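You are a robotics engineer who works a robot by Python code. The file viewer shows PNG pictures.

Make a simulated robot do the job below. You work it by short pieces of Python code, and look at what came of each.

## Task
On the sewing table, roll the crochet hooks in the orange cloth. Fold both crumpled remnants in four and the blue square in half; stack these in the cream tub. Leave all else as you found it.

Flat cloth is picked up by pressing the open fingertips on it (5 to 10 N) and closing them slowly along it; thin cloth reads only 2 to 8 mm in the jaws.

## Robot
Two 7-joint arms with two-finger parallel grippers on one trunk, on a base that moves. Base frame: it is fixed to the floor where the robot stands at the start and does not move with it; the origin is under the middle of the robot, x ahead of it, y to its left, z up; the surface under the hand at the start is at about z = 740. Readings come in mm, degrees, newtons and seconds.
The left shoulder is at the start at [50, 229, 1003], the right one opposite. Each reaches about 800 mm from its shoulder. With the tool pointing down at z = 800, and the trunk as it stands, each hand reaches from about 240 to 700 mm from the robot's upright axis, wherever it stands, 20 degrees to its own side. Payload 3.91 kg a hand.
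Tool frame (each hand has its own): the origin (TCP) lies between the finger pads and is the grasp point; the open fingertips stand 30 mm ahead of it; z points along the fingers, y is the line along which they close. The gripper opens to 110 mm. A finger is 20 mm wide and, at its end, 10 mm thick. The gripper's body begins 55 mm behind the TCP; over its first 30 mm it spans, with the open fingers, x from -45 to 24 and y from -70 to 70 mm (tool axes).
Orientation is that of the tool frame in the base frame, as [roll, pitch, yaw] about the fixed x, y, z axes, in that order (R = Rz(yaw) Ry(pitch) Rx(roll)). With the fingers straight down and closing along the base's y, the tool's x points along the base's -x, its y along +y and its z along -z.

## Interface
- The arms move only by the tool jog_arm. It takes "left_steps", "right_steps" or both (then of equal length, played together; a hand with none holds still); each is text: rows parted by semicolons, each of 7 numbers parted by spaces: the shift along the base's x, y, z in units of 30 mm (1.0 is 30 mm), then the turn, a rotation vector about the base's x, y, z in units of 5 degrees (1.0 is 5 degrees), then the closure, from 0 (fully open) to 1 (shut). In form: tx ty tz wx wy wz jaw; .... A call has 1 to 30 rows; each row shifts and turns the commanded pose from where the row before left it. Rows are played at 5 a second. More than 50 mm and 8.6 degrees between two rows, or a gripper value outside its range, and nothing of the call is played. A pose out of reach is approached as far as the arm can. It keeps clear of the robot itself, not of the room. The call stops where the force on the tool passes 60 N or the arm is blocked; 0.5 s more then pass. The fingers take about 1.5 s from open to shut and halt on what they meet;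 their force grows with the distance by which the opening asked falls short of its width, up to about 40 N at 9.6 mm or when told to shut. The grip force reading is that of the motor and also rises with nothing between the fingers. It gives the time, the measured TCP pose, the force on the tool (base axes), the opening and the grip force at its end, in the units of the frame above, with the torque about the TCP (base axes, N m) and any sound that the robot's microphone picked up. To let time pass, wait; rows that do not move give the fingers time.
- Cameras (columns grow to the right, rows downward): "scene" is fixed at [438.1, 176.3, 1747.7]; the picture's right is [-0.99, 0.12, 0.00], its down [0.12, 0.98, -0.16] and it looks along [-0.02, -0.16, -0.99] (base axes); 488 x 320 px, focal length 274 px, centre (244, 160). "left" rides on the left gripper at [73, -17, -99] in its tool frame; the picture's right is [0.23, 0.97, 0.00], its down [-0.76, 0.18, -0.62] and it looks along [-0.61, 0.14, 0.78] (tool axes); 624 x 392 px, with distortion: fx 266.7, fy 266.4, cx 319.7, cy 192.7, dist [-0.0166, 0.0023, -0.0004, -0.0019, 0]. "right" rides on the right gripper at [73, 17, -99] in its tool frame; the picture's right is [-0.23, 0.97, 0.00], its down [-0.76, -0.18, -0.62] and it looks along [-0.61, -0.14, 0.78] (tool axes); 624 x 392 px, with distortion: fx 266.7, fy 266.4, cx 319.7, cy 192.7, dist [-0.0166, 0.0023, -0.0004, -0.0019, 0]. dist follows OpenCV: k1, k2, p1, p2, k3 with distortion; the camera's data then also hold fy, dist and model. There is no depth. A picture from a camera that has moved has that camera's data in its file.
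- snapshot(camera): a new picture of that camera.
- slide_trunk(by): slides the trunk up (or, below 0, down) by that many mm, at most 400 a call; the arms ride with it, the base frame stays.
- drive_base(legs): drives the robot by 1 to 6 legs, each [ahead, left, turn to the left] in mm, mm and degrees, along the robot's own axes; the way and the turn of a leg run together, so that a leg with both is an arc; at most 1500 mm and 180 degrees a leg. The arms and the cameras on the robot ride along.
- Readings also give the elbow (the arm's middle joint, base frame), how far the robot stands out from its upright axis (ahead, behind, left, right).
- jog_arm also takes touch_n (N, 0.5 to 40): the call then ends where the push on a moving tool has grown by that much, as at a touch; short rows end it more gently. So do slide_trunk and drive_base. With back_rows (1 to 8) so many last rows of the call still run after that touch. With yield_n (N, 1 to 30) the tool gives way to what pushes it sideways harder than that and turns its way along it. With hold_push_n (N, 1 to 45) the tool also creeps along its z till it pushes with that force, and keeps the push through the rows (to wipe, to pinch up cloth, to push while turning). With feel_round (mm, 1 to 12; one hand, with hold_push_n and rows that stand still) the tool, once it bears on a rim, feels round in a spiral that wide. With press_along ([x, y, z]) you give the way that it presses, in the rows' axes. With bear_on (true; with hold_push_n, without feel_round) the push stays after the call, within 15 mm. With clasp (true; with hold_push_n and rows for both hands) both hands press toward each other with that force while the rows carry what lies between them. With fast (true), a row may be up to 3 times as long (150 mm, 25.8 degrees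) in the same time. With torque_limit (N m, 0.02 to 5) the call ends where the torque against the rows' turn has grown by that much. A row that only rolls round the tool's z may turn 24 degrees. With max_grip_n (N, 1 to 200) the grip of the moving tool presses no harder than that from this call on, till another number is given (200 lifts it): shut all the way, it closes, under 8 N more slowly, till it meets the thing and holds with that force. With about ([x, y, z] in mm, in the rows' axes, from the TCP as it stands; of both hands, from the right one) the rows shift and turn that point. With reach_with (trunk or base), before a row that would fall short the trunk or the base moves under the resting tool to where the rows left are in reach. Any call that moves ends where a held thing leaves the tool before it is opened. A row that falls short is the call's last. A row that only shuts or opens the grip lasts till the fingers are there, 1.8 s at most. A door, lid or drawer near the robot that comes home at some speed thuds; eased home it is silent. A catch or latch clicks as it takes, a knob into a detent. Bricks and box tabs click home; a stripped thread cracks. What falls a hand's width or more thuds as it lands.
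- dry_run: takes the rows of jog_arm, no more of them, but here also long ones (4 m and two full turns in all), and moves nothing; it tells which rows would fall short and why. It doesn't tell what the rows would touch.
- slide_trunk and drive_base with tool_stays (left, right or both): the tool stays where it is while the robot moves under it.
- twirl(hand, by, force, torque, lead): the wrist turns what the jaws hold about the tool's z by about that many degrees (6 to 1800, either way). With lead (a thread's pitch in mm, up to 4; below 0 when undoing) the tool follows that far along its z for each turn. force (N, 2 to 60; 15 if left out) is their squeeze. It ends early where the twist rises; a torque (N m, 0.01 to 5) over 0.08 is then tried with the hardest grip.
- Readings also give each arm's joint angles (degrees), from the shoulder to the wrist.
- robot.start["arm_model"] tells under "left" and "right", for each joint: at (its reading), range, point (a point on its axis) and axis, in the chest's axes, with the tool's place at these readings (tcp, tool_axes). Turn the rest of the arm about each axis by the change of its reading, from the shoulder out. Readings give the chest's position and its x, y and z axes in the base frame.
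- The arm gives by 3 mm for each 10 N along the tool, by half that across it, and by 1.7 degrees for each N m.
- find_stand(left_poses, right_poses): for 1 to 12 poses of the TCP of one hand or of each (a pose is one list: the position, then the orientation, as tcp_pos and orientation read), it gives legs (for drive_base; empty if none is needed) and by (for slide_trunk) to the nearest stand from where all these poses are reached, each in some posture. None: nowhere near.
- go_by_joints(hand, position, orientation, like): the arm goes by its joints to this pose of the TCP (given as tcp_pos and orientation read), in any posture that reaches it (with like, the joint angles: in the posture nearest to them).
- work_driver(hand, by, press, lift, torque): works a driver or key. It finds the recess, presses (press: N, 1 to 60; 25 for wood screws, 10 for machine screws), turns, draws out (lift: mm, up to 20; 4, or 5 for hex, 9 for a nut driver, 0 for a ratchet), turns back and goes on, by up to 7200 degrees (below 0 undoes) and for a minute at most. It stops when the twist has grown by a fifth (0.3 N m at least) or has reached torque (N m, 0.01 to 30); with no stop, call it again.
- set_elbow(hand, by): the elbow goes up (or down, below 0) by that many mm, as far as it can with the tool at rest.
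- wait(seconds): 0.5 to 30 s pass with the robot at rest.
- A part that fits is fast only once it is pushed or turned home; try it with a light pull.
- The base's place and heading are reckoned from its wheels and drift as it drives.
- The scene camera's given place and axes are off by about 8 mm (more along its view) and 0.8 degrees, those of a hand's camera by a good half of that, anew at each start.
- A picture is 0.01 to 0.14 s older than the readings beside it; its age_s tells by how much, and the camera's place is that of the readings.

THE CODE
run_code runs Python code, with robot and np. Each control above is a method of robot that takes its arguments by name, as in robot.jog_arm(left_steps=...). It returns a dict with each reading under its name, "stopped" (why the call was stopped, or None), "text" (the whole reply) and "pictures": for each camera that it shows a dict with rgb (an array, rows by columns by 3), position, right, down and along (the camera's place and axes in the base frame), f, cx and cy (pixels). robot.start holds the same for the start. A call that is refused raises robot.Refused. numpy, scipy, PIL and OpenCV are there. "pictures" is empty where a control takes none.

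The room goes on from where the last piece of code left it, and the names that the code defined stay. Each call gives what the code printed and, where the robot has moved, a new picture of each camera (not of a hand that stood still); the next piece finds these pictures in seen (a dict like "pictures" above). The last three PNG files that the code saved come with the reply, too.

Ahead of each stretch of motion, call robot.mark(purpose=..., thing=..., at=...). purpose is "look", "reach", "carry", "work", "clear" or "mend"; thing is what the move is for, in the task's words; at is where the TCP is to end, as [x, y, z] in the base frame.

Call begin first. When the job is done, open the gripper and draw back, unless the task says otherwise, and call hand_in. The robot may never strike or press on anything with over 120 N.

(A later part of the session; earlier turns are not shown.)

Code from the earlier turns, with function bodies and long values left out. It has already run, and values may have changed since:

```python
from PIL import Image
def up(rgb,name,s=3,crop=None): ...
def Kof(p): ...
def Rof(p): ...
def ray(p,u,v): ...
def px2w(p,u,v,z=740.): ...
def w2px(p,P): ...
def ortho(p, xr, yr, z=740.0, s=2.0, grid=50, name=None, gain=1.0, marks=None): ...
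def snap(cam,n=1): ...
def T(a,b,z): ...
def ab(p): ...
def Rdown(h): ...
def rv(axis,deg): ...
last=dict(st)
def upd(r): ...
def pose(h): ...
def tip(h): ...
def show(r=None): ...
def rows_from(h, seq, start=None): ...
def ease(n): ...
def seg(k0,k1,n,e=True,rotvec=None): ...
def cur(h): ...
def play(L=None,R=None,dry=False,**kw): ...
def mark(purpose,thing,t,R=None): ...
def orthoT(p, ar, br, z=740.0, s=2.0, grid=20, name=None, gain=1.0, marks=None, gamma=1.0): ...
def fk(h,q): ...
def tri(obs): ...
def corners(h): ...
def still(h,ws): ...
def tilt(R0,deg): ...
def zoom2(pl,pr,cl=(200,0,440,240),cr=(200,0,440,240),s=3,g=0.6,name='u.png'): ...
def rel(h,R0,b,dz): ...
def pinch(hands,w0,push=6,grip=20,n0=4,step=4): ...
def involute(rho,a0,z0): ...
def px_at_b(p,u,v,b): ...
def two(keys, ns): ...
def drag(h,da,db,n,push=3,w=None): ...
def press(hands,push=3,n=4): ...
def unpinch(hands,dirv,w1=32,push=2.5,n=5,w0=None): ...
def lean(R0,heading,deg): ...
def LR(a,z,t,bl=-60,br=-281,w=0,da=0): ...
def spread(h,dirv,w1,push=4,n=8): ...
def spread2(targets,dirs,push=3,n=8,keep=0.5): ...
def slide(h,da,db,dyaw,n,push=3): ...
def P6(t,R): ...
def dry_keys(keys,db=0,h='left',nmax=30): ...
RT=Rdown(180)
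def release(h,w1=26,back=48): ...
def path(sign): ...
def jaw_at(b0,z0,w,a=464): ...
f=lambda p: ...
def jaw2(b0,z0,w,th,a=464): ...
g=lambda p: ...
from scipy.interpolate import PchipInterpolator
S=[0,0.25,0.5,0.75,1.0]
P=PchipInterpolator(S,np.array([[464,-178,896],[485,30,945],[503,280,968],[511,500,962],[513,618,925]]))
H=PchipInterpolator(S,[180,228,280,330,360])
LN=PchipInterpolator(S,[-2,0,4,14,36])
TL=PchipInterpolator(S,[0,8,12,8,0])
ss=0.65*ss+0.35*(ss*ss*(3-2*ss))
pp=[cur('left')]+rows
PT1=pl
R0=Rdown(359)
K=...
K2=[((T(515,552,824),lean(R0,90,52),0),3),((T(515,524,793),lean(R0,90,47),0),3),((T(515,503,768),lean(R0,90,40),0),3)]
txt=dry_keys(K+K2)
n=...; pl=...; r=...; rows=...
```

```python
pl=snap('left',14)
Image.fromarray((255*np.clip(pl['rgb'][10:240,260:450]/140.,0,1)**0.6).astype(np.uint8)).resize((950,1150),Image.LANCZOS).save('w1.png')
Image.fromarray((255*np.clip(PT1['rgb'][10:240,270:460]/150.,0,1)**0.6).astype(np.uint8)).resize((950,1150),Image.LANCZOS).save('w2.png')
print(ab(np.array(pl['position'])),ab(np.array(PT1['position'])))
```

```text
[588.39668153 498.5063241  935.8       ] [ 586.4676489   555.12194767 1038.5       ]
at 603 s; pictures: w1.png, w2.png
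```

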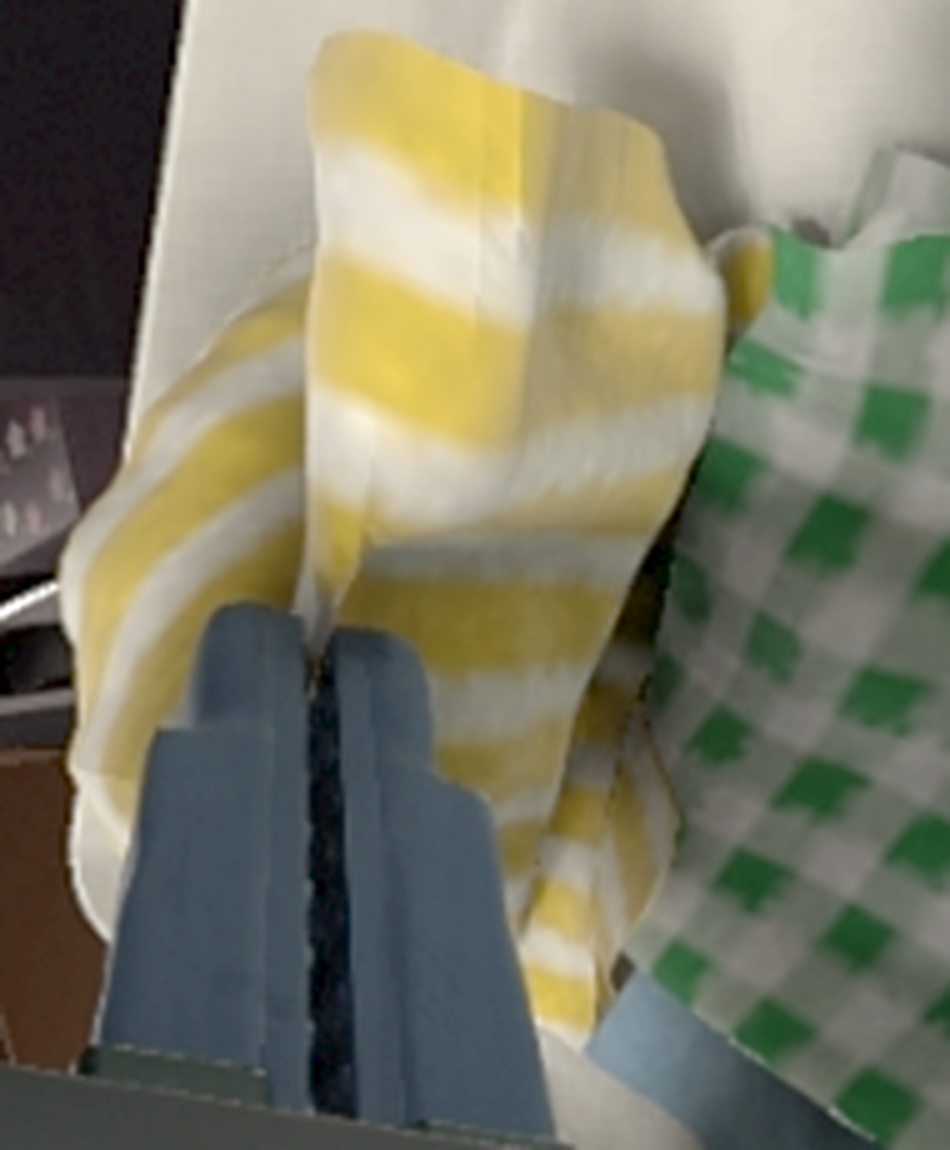

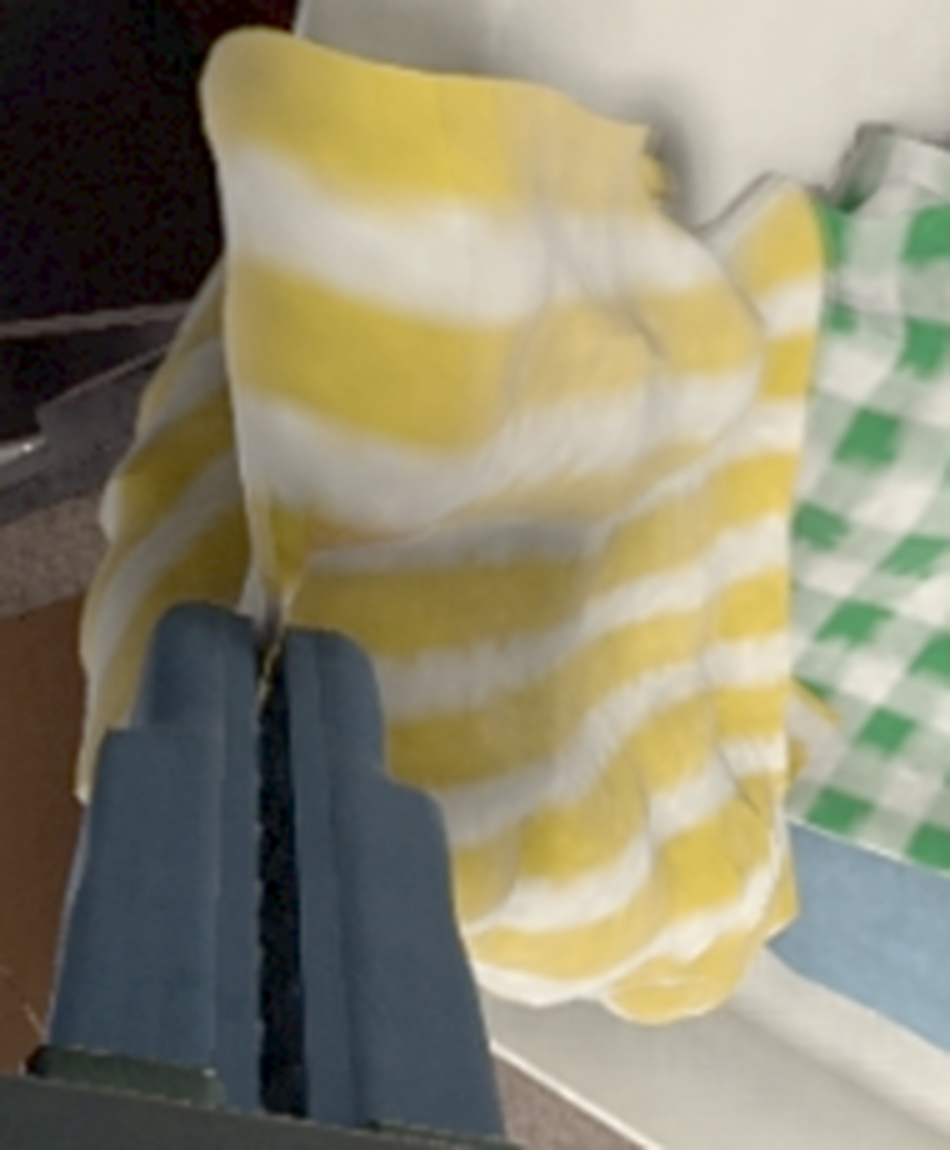

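```python
K=[((T(515,580,864),lean(R0,90,55),0),3),((T(515,552,864),lean(R0,90,55),0),4)]
K2=[((T(515,520,835),lean(R0,90,52),0),3),((T(515,498,800),lean(R0,90,45),0),3),((T(515,488,770),lean(R0,90,38),0),3)]
txt=dry_keys(K+K2); print(txt)
if 'every row' in dry_keys(K):
    rows=[];k=cur('left')
    for k1,n in K: rows+=seg(k,k1,n,e=False); k=k1
    r=play(L=rows); show(r)
    pl=snap('left',8); PT3=pl
    Image.fromarray((255*np.clip(pl['rgb'][10:260,240:480]/140.,0,1)**0.6).astype(np.uint8)).resize((1080,1125),Image.LANCZOS).save('w1.png')
    orthoT(pl,(390,640),(480,740),z=756,s=3.6,name='g.png',gamma=0.55)
```

```text
every row is in reach
left tip(a,b,z) [514.5 551.4 863.8] zdir [-0.01  0.82 -0.57] xdir [ 1.   -0.01 -0.02] w 1.7 gf 23.2 F [-0.7, -1.3, -1.1] q [42, 45, -15, 89, -11, -115, 159]
right tip(a,b,z) [ 401.  -458.7  880. ] zdir [-0. -0. -1.] xdir [ 0. -1.  0.] w 59.7 gf 0.0 F [-0.1, 0.6, -0.9] q [108, 85, -90, 112, -82, 106, 118]
t 604.8 chest [50.8, -28.3, 1001.6] base [55.2, -27.6, 15.6]
at 605 s; pictures: scene, left, w1.png, g.png
```

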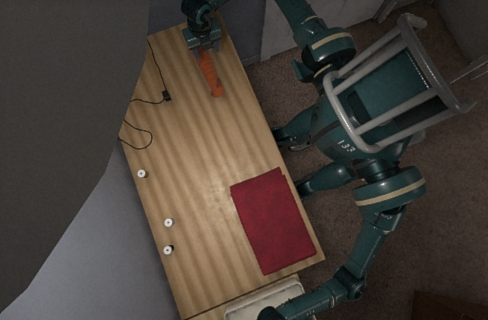

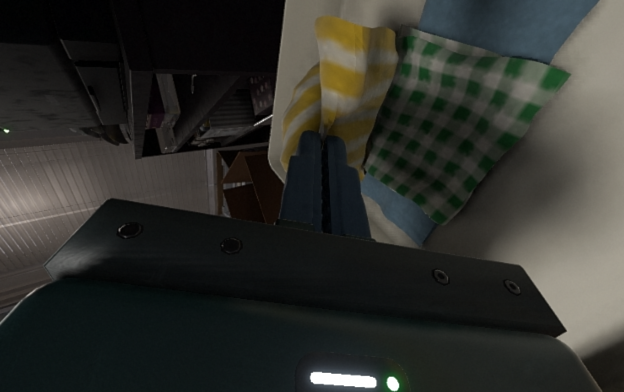

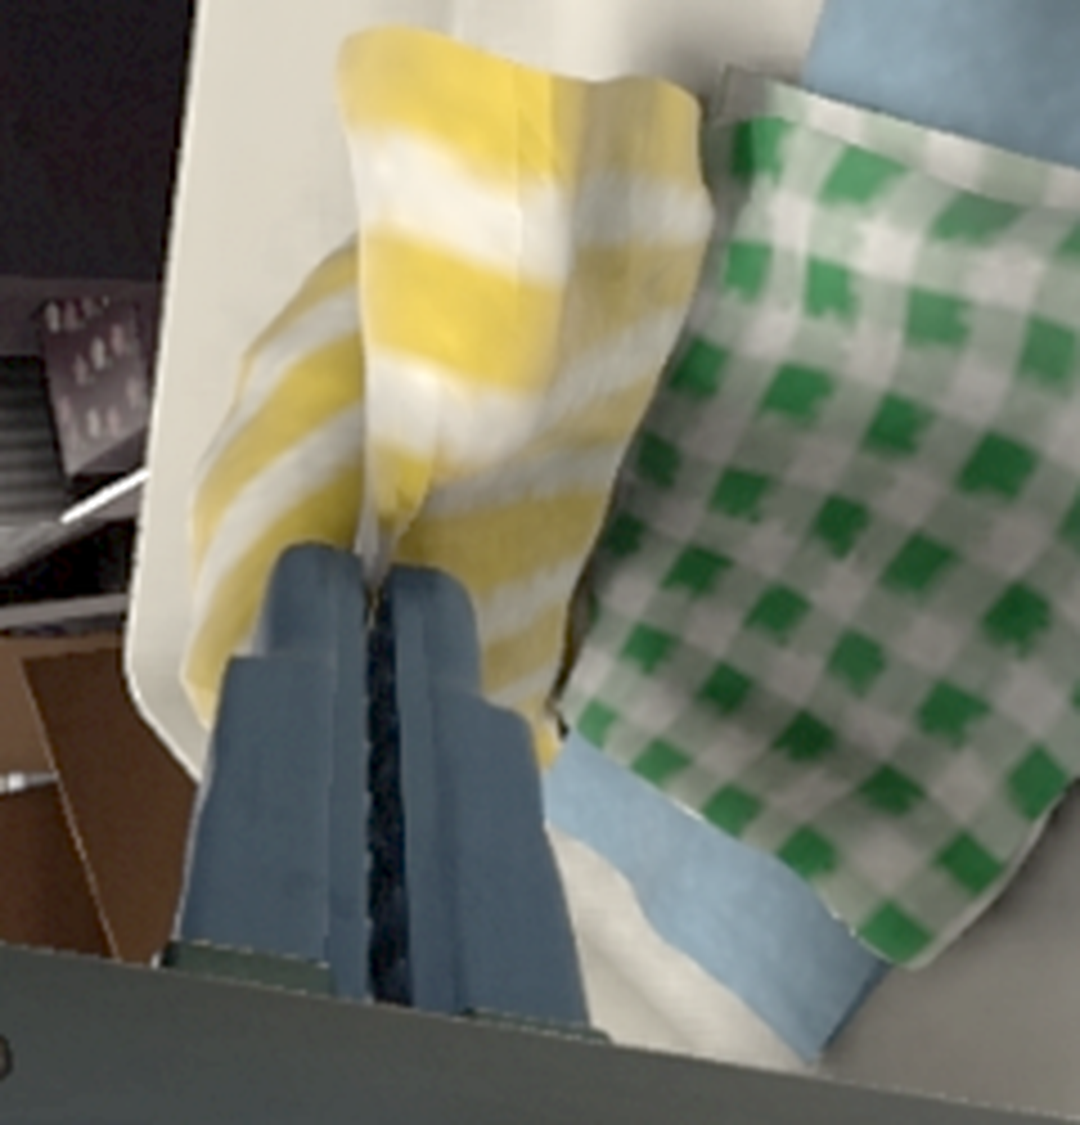

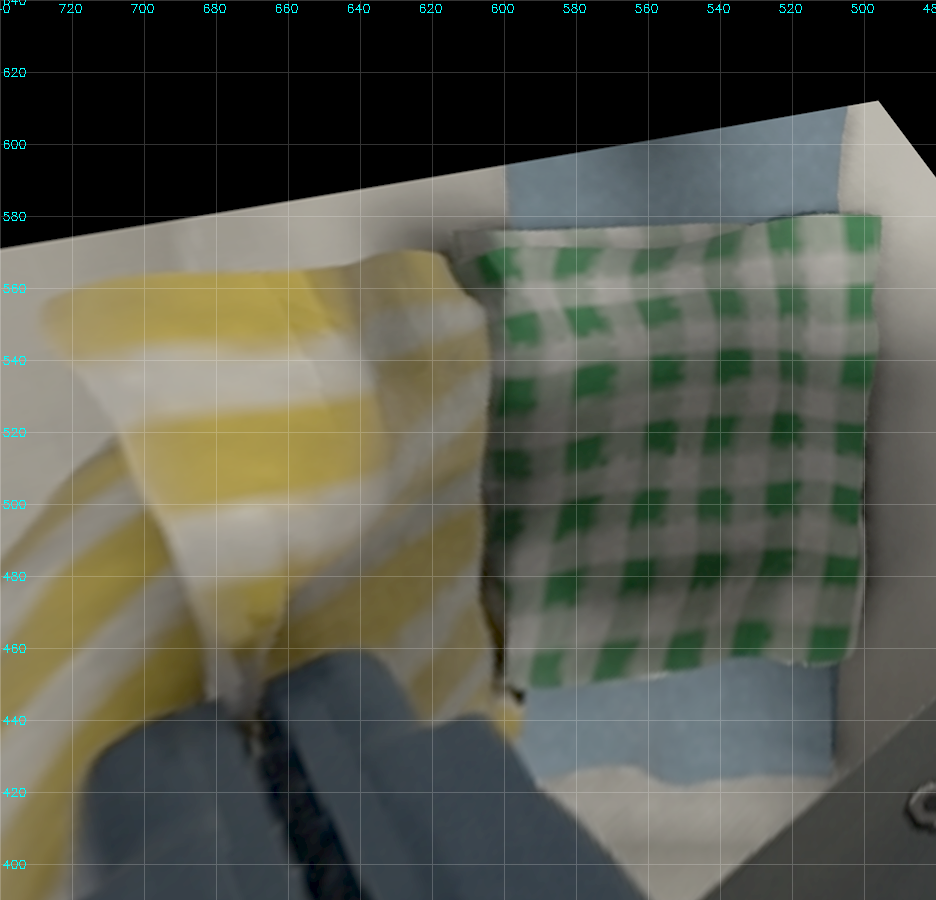

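```python
for hd,le in ((359,32),(359,36),(355,32),(350,32)):
    Rh=Rdown(hd)
    K2=[((T(515,520,842),lean(R0,90,52),0),3),((T(515,500,812),lean(Rh,90,46),0),3),((T(515,491,790),lean(Rh,90,39),0),3),((T(515,489,771),lean(Rh,90,le),0),3)]
    Rl=lean(Rh,90,le); z=Rl.apply([0,0,1])
    K3=[((T(515,499,777),Rl,26),2),((T(515,499,777)-45*z,Rl,26),3),((T(530,500,880),lean(Rdown(320),90,25),70),5)]
    print(hd,le,dry_keys(K2+K3))
orthoT(PT1,(380,660),(320,520),z=807,s=3.5,name='g.png',gamma=0.6);
```

```text
359 32 every row is in reach
359 36 every row is in reach
355 32 every row is in reach
350 32 every row is in reach
at 605 s; pictures: scene, g.png
```

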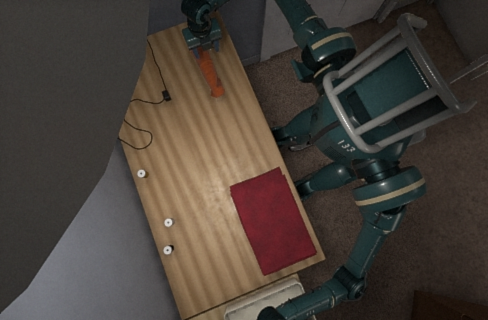

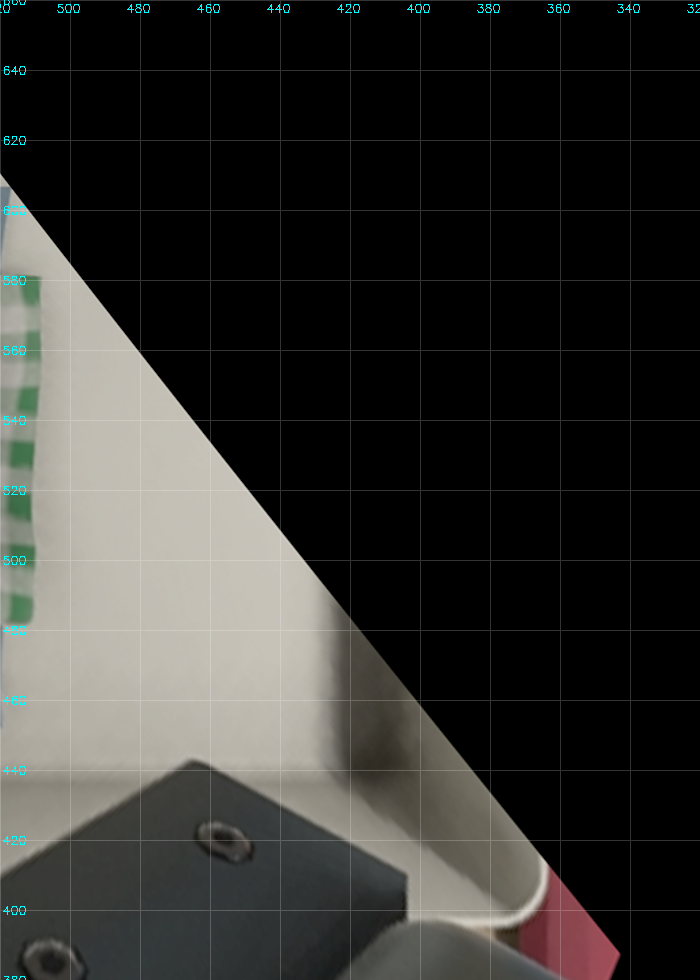

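```python
K2=[((T(515,520,842),lean(R0,90,52),0),4),((T(515,499,812),lean(R0,90,46),0),4),((T(515,490,790),lean(R0,90,40),0),3),((T(515,487,772),lean(R0,90,34),0),3)]
rows=[];k=cur('left')
for k1,n in K2: rows+=seg(k,k1,n,e=False); k=k1
r=play(L=rows); show(r)
pl=snap('left',8); PT4=pl
Image.fromarray((255*np.clip(pl['rgb'][0:260,150:480]/160.,0,1)**0.6).astype(np.uint8)).resize((1320,1040),Image.LANCZOS).save('w1.png')
orthoT(pl,(390,640),(440,700),z=765,s=3.6,name='g.png',gamma=0.6);
```

```text
STOPPED: stopped in row 10 (left hand): the arm was blocked (forearm on something outside); the commanded pose is now the measured one
STOPPED: stopped in row 10 (left hand): the arm was blocked (forearm on something outside); the commanded pose is now the measured one
left tip(a,b,z) [512.2 503.8 819.2] zdir [ 0.    0.73 -0.69] xdir [ 1. -0. -0.] w 1.7 gf 24.2 F [-0.7, -1.2, -1.0] q [37, 27, 2, 92, -27, -115, 148]
right tip(a,b,z) [ 399.1 -460.1  879.6] zdir [ 0. -0. -1.] xdir [ 0. -1.  0.] w 59.7 gf 0.1 F [0.2, 0.3, -0.6] q [108, 85, -90, 112, -82, 106, 118]
t 607.1 chest [48.9, -30.4, 1002.7] base [50.0, -30.8, 15.4]
at 607 s; hardest press of base, trunk or arm so far: 54 N; pictures: scene, left, w1.png, g.png
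```

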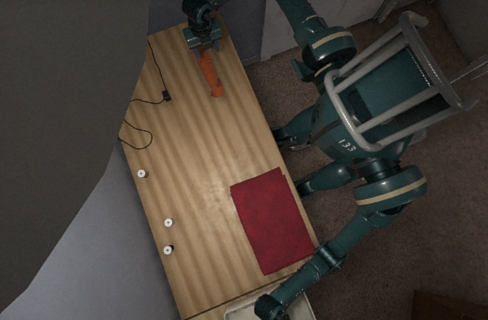

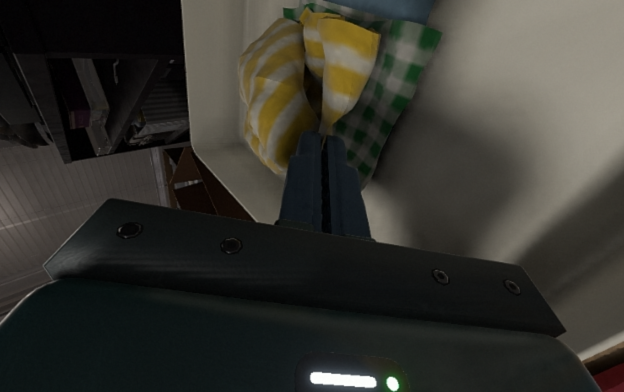

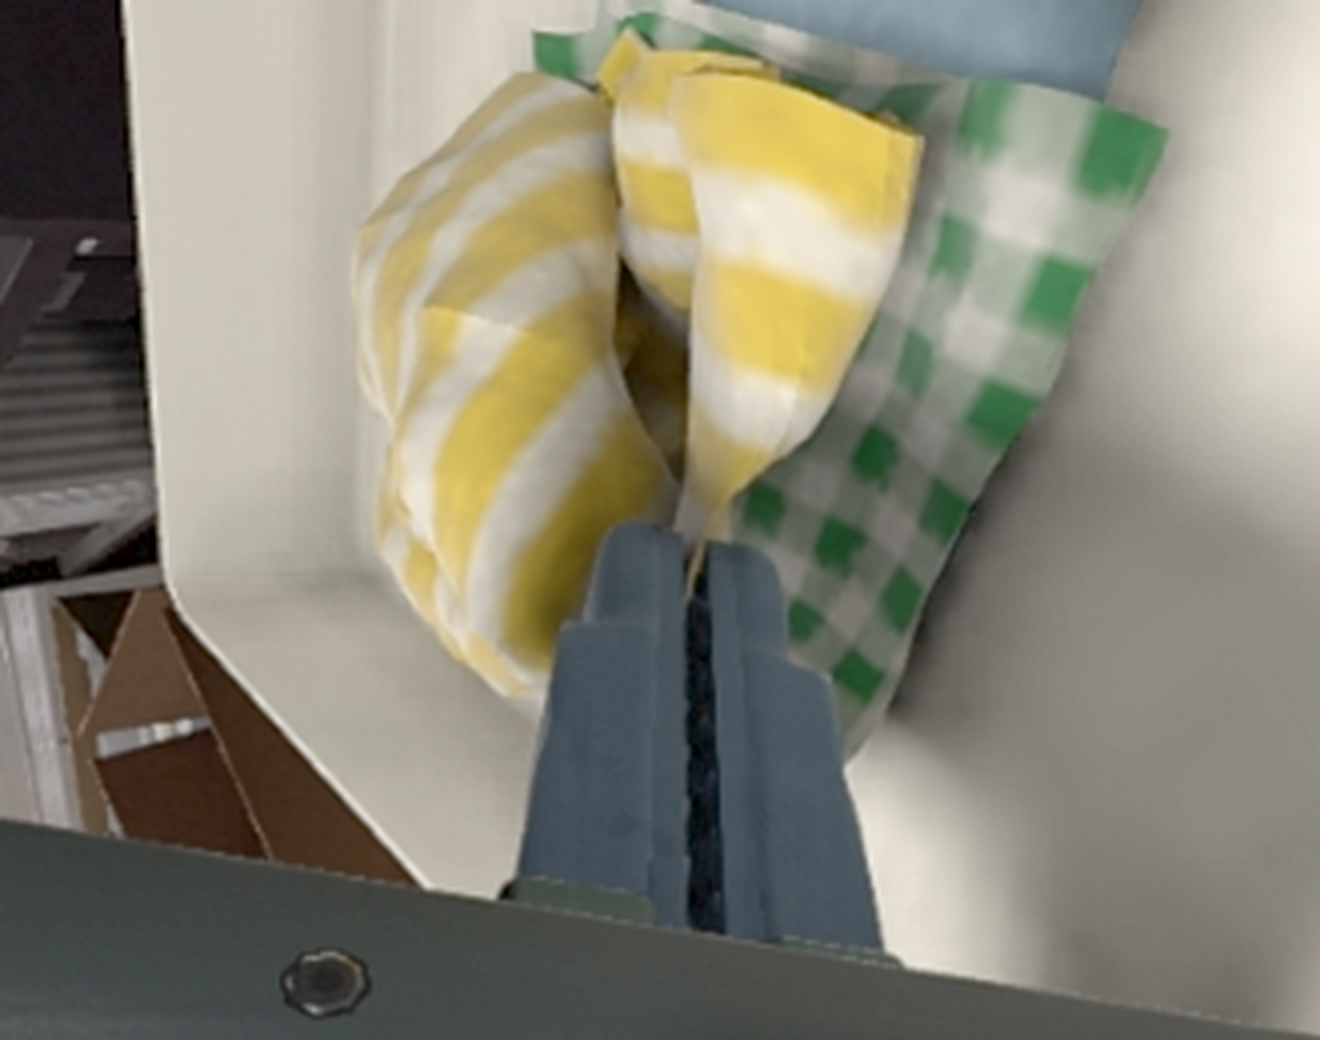

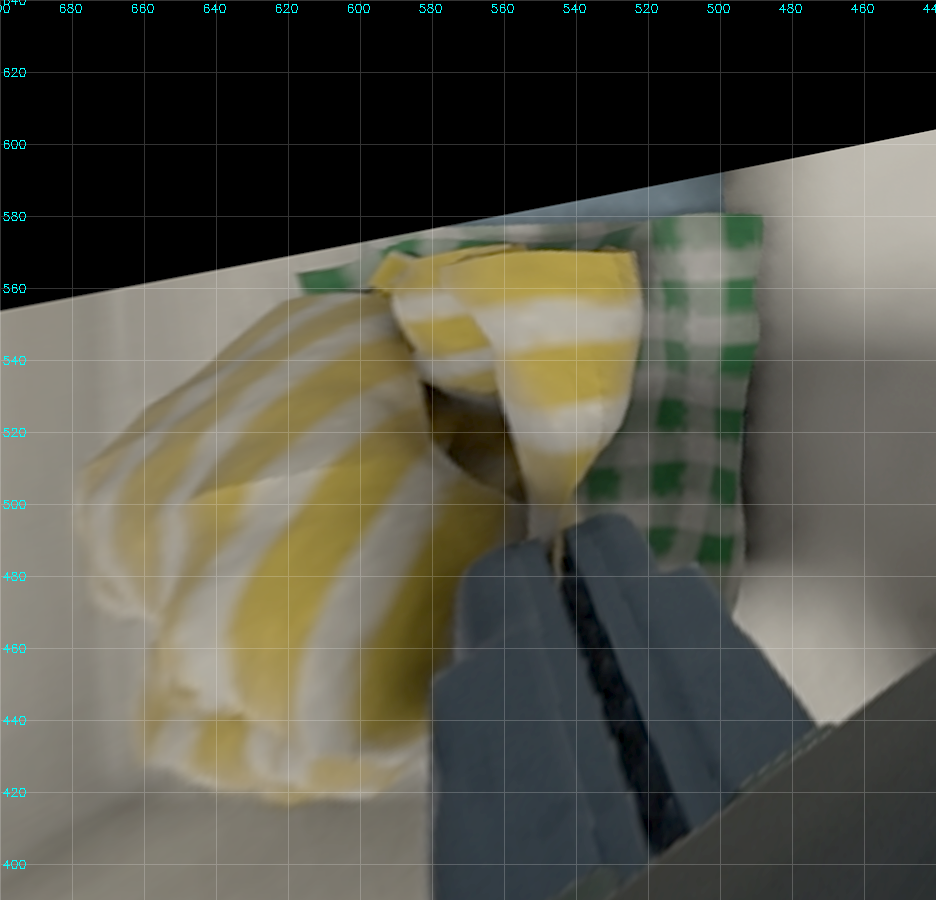

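```python
print([k for k in last.keys()])
print(last.get('text',''))
ps=snap('scene',10)
Image.fromarray(ps['rgb'][190:320,190:380]).resize((1330,910),Image.LANCZOS).save('s.png')
```

```text
['stopped', 'text', 'time_s', 'left_tcp_pos', 'left_orientation', 'left_wrist_force', 'left_moment', 'left_gripper_width', 'left_grasp_force', 'left_joint angles', 'left_elbow', 'right_tcp_pos', 'right_orientation', 'right_wrist_force', 'right_moment', 'right_gripper_width', 'right_grasp_force', 'right_joint angles', 'right_elbow', 'trunk travel left (down, up)', 'robot x, y, heading', 'stands out', 'chest position', 'chest axes', 'pictures', 'arm_model', "right joints allow a turn about the tool's z of", 'stopped in row 5 (right hand)', 'stopped in row 7 (right hand)', 'stopped in row 6 (right hand)', 'left_mean force', 'right_mean force', 'stopped in row 9 (right hand)', "left joints allow a turn about the tool's z of", 'left hand out of reach, approached as far as the arm can', 'stopped in row 7 (left hand)', 'stopped in row 5 (left hand)', 'the left forearm leant on something, up to 62 N', 'hardest press of base, trunk or arm so far', 'stops so far', 'stopped in row 10 (left hand)']
time_s: 607.1
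left_tcp_pos: [366.8, 600.1, 839.9]
left_orientation: [-133.5, 0.2, 15.1]
left_wrist_force: [-0.7, -1.2, -1.0]
left_moment: [0.2, -0.04, -0.11]
left_gripper_width: 1.7
left_grasp_force: 24.2
left_joint angles: [36.8, 26.9, 1.9, 91.7, -26.8, -114.9, 148.3]
left_elbow: [174.2, 390.1, 794.2]
right_tcp_pos: [506.3, -338.4, 909.6]
right_orientation: [180.0, -0.1, -74.5]
right_wrist_force: [0.2, 0.3, -0.6]
right_moment: [-0.05, 0.02, -0.01]
right_gripper_width: 59.7
right_grasp_force: 0.1
right_joint angles: [107.8, 85.3, -90.4, 111.9, -82.1, 105.7, 117.9]
right_elbow: [284.8, -520.0, 1017.0]
left joints allow a turn about the tool's z of: [320.0, -50.0]
the left forearm leant on something, up to 62 N
trunk travel left (down, up): [-223.0, 280.0]
robot x, y, heading: [50.0, -30.8, 15.4]
stands out: [580.0, 300.0, 550.0, 600.0]
chest position: [48.9, -30.4, 1002.7]
chest axes: [[0.963, 0.2694, 0.0027], [-0.2694, 0.963, 0.0015], [-0.0022, -0.0021, 1.0]]
hardest press of base, trunk or arm so far: 54 N
stops so far: 1
stopped in row 10 (left hand): the arm was blocked (forearm on something outside); the commanded pose is now the measured one
at 607 s; hardest press of base, trunk or arm so far: 54 N; pictures: s.png
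```

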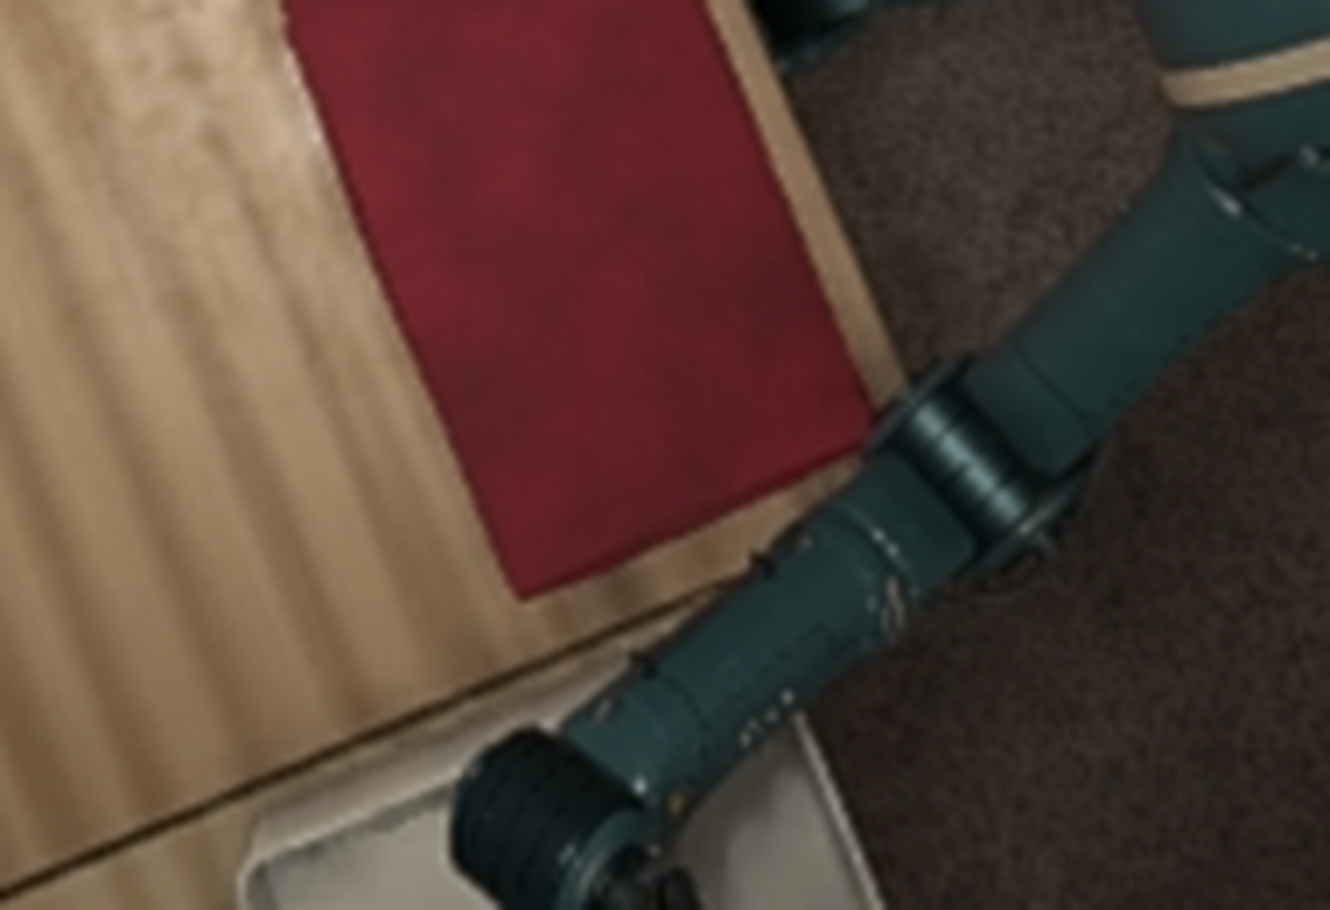

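```python
mark('mend','yellow remnant',tip('left'),pose('left')[1])
r=upd(robot.slide_trunk(by=160,tool_stays='left')); show(r)
print('elbow',np.round(ab(np.array(last['left_elbow'])),1), r.get('stopped'))
pl=snap('left',6); PT5=pl
Image.fromarray((255*np.clip(pl['rgb'][0:260,150:480]/160.,0,1)**0.6).astype(np.uint8)).resize((1320,1040),Image.LANCZOS).save('w1.png')
orthoT(pl,(390,640),(440,700),z=765,s=3.6,name='g.png',gamma=0.6);
```

```text
left tip(a,b,z) [514.6 504.6 816.6] zdir [ 0.    0.72 -0.69] xdir [ 1.   -0.01 -0.01] w 1.7 gf 24.4 F [-1.0, -1.6, -0.8] q [24, 22, 3, 80, -27, -96, 164]
right tip(a,b,z) [ 401.1 -458.9 1039.4] zdir [-0. -0. -1.] xdir [ 0. -1.  0.] w 59.7 gf 0.1 F [-0.2, 0.5, -0.6] q [108, 85, -90, 112, -82, 106, 118]
t 610.0 chest [50.8, -28.2, 1162.6] base [50.3, -30.4, 15.4]
elbow [223.1 304.  906.9] None
at 610 s; hardest press of base, trunk or arm so far: 54 N; pictures: scene, right, w1.png, g.png
```

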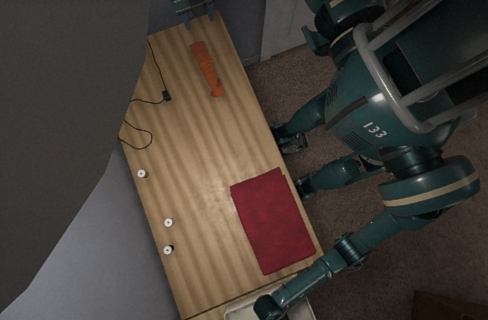

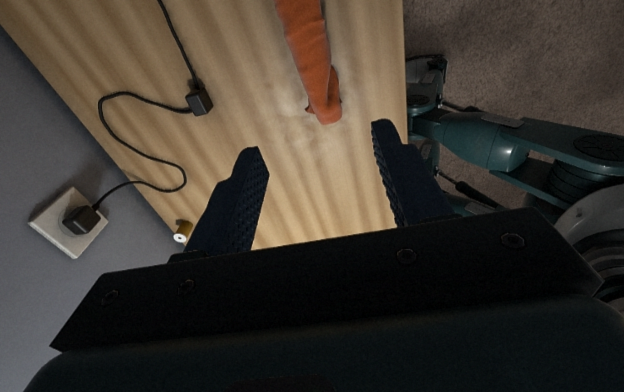

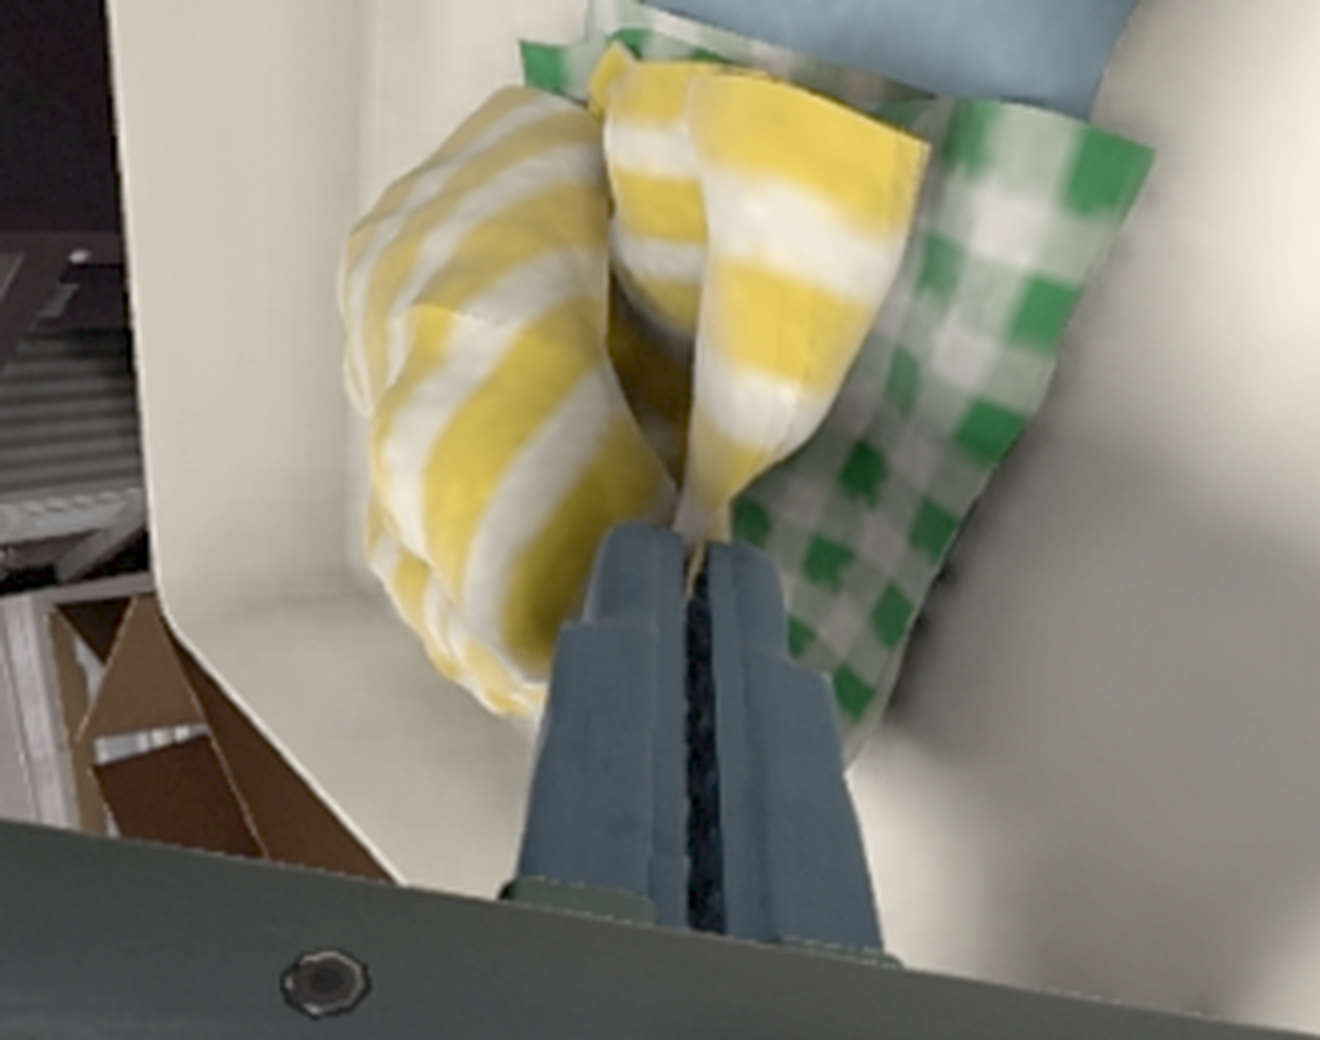

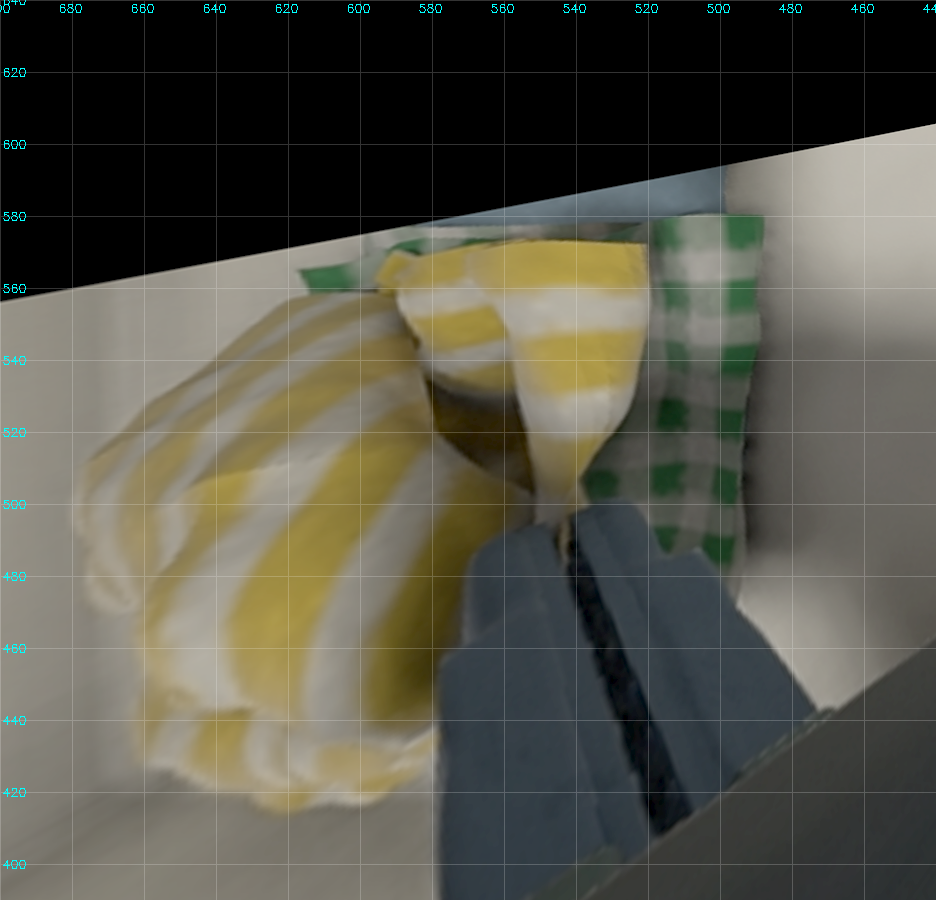

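```python
K2=[((T(515,493,800),lean(R0,90,42),0),3),((T(515,485,782),lean(R0,90,35),0),4)]
txt=dry_keys(K2); print(txt)
if 'every row' in txt:
    rows=[];k=cur('left')
    for k1,n in K2: rows+=seg(k,k1,n,e=False); k=k1
    mark('carry','yellow remnant',T(515,485,772),lean(R0,90,34))
    r=play(L=rows); show(r); print('elbow',np.round(ab(np.array(last['left_elbow'])),1))
    pl=snap('left',8); PT6=pl
    Image.fromarray((255*np.clip(pl['rgb'][0:260,130:460]/160.,0,1)**0.6).astype(np.uint8)).resize((1320,1040),Image.LANCZOS).save('w1.png')
    orthoT(pl,(390,640),(440,700),z=768,s=3.6,name='g.png',gamma=0.6);
```

```text
every row is in reach
left tip(a,b,z) [514.4 485.1 782.2] zdir [-0.01  0.58 -0.82] xdir [ 1.   -0.01 -0.01] w 1.7 gf 23.9 F [-1.0, -1.3, -1.0] q [25, 14, 13, 78, -26, -94, 157]
right tip(a,b,z) [ 401.3 -459.1 1040.1] zdir [-0. -0. -1.] xdir [ 0. -1.  0.] w 59.7 gf 0.1 F [-0.1, 0.3, -0.7] q [108, 85, -90, 112, -82, 106, 118]
t 611.9 chest [50.8, -28.2, 1162.3] base [50.3, -30.4, 15.4]
elbow [235.  271.5 900.1]
at 612 s; hardest press of base, trunk or arm so far: 54 N; pictures: scene, left, w1.png, g.png
```

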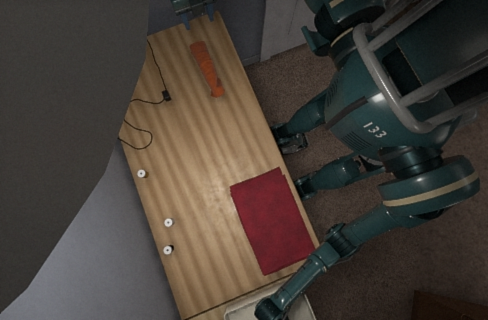

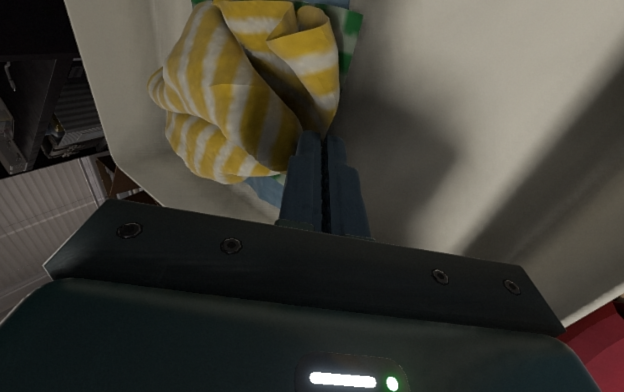

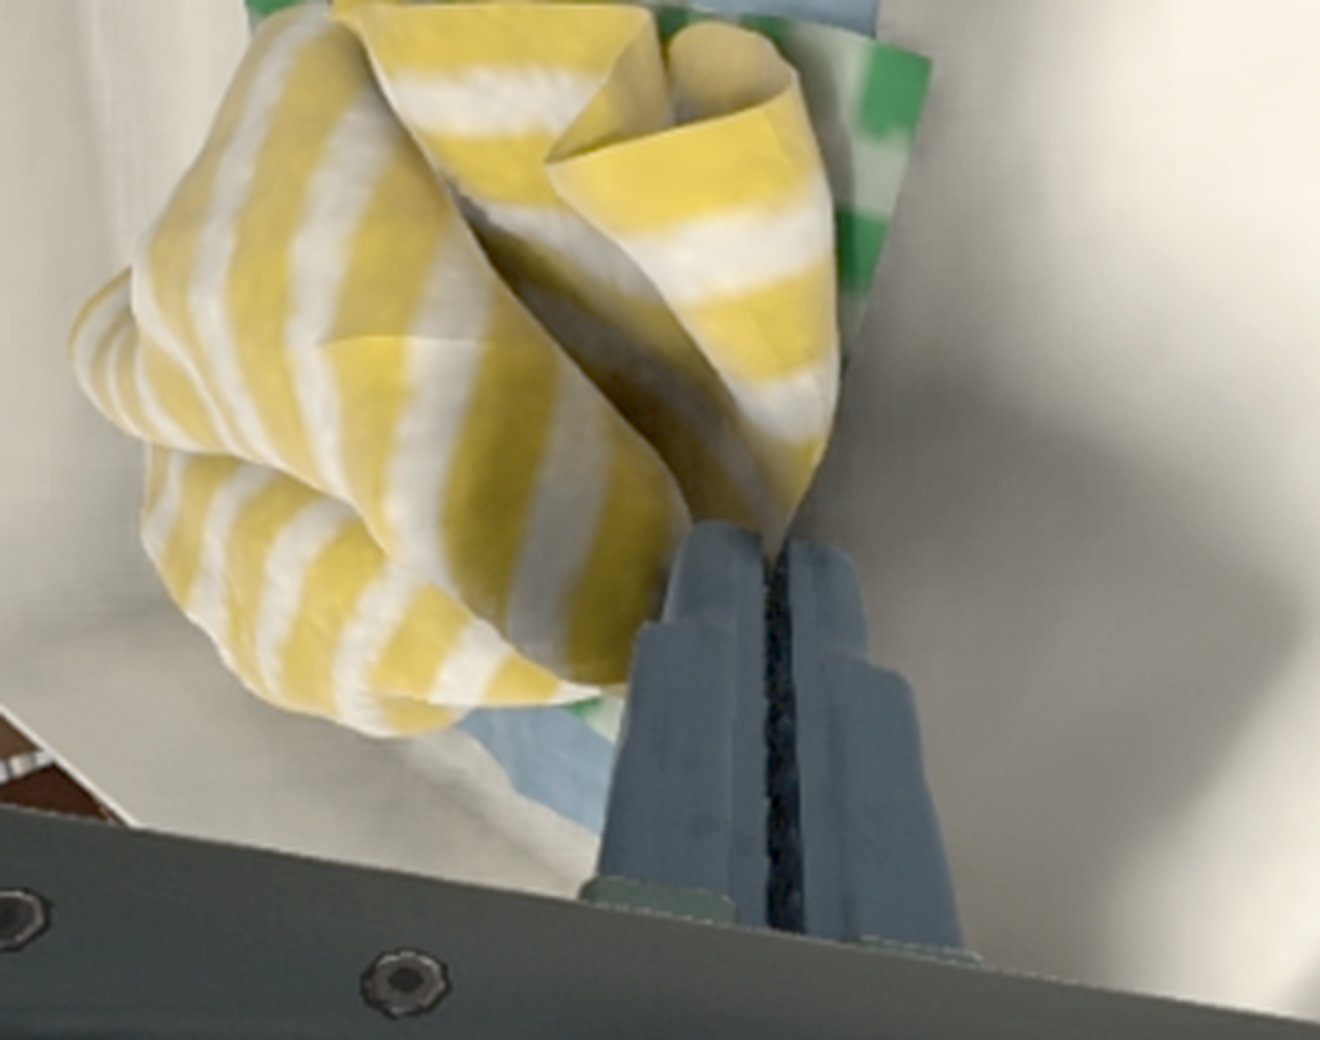

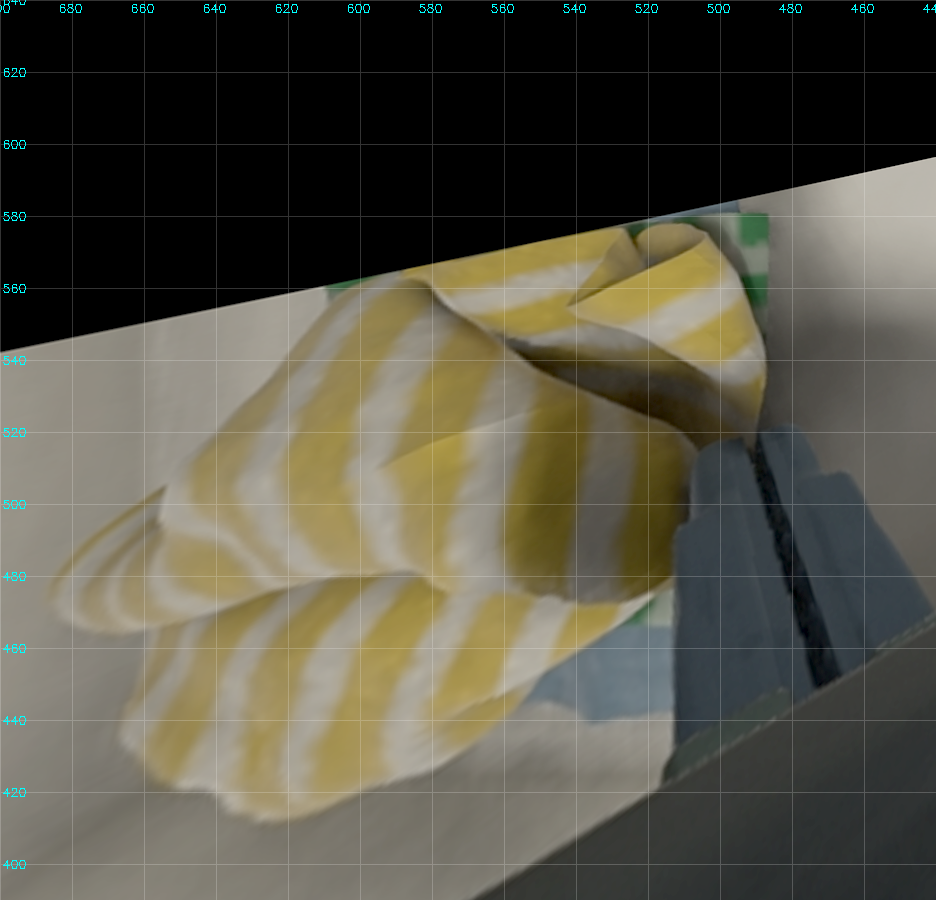

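```python
K=[((T(514,520,840),lean(Rdown(355),90,26),0),4),((T(513,545,930),lean(Rdown(345),90,14),0),5),((T(510,540,1000),lean(Rdown(330),90,5),0),4),((T(505,500,1055),Rdown(312),0),4)]
txt=dry_keys(K); print(txt)
if 'every row' in txt:
    rows=[];k=cur('left')
    for k1,n in K: rows+=seg(k,k1,n,e=False); k=k1
    mark('mend','yellow remnant, back to the table to refold',T(540,-150,770),RT)
    r=play(L=rows); show(r); print('elbow',np.round(ab(np.array(last['left_elbow'])),1))
    pl=snap('left',4); PT7=pl
    Image.fromarray((255*np.clip(pl['rgb']/180.,0,1)**0.7).astype(np.uint8)).resize((1248,784),Image.LANCZOS).save('w1.png')
    orthoT(pl,(380,680),(400,720),z=752,s=3,name='g.png',gamma=0.7);
```

```text
every row is in reach
left tip(a,b,z) [ 504.7  499.9 1055.5] zdir [-0. -0. -1.] xdir [ 0.67 -0.75  0.  ] w 1.7 gf 24.0 F [0.3, -0.3, 0.0] q [87, 8, 62, 67, -75, -115, 61]
right tip(a,b,z) [ 401.3 -458.8 1040.5] zdir [-0. -0. -1.] xdir [ 0. -1.  0.] w 59.7 gf 0.1 F [-0.2, 0.8, -1.0] q [108, 85, -90, 112, -82, 106, 118]
t 615.9 chest [50.6, -28.2, 1162.1] base [50.3, -30.4, 15.4]
elbow [ 394.5  248.7 1155. ]
at 617 s; hardest press of base, trunk or arm so far: 54 N; pictures: scene, left, w1.png, g.png
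```

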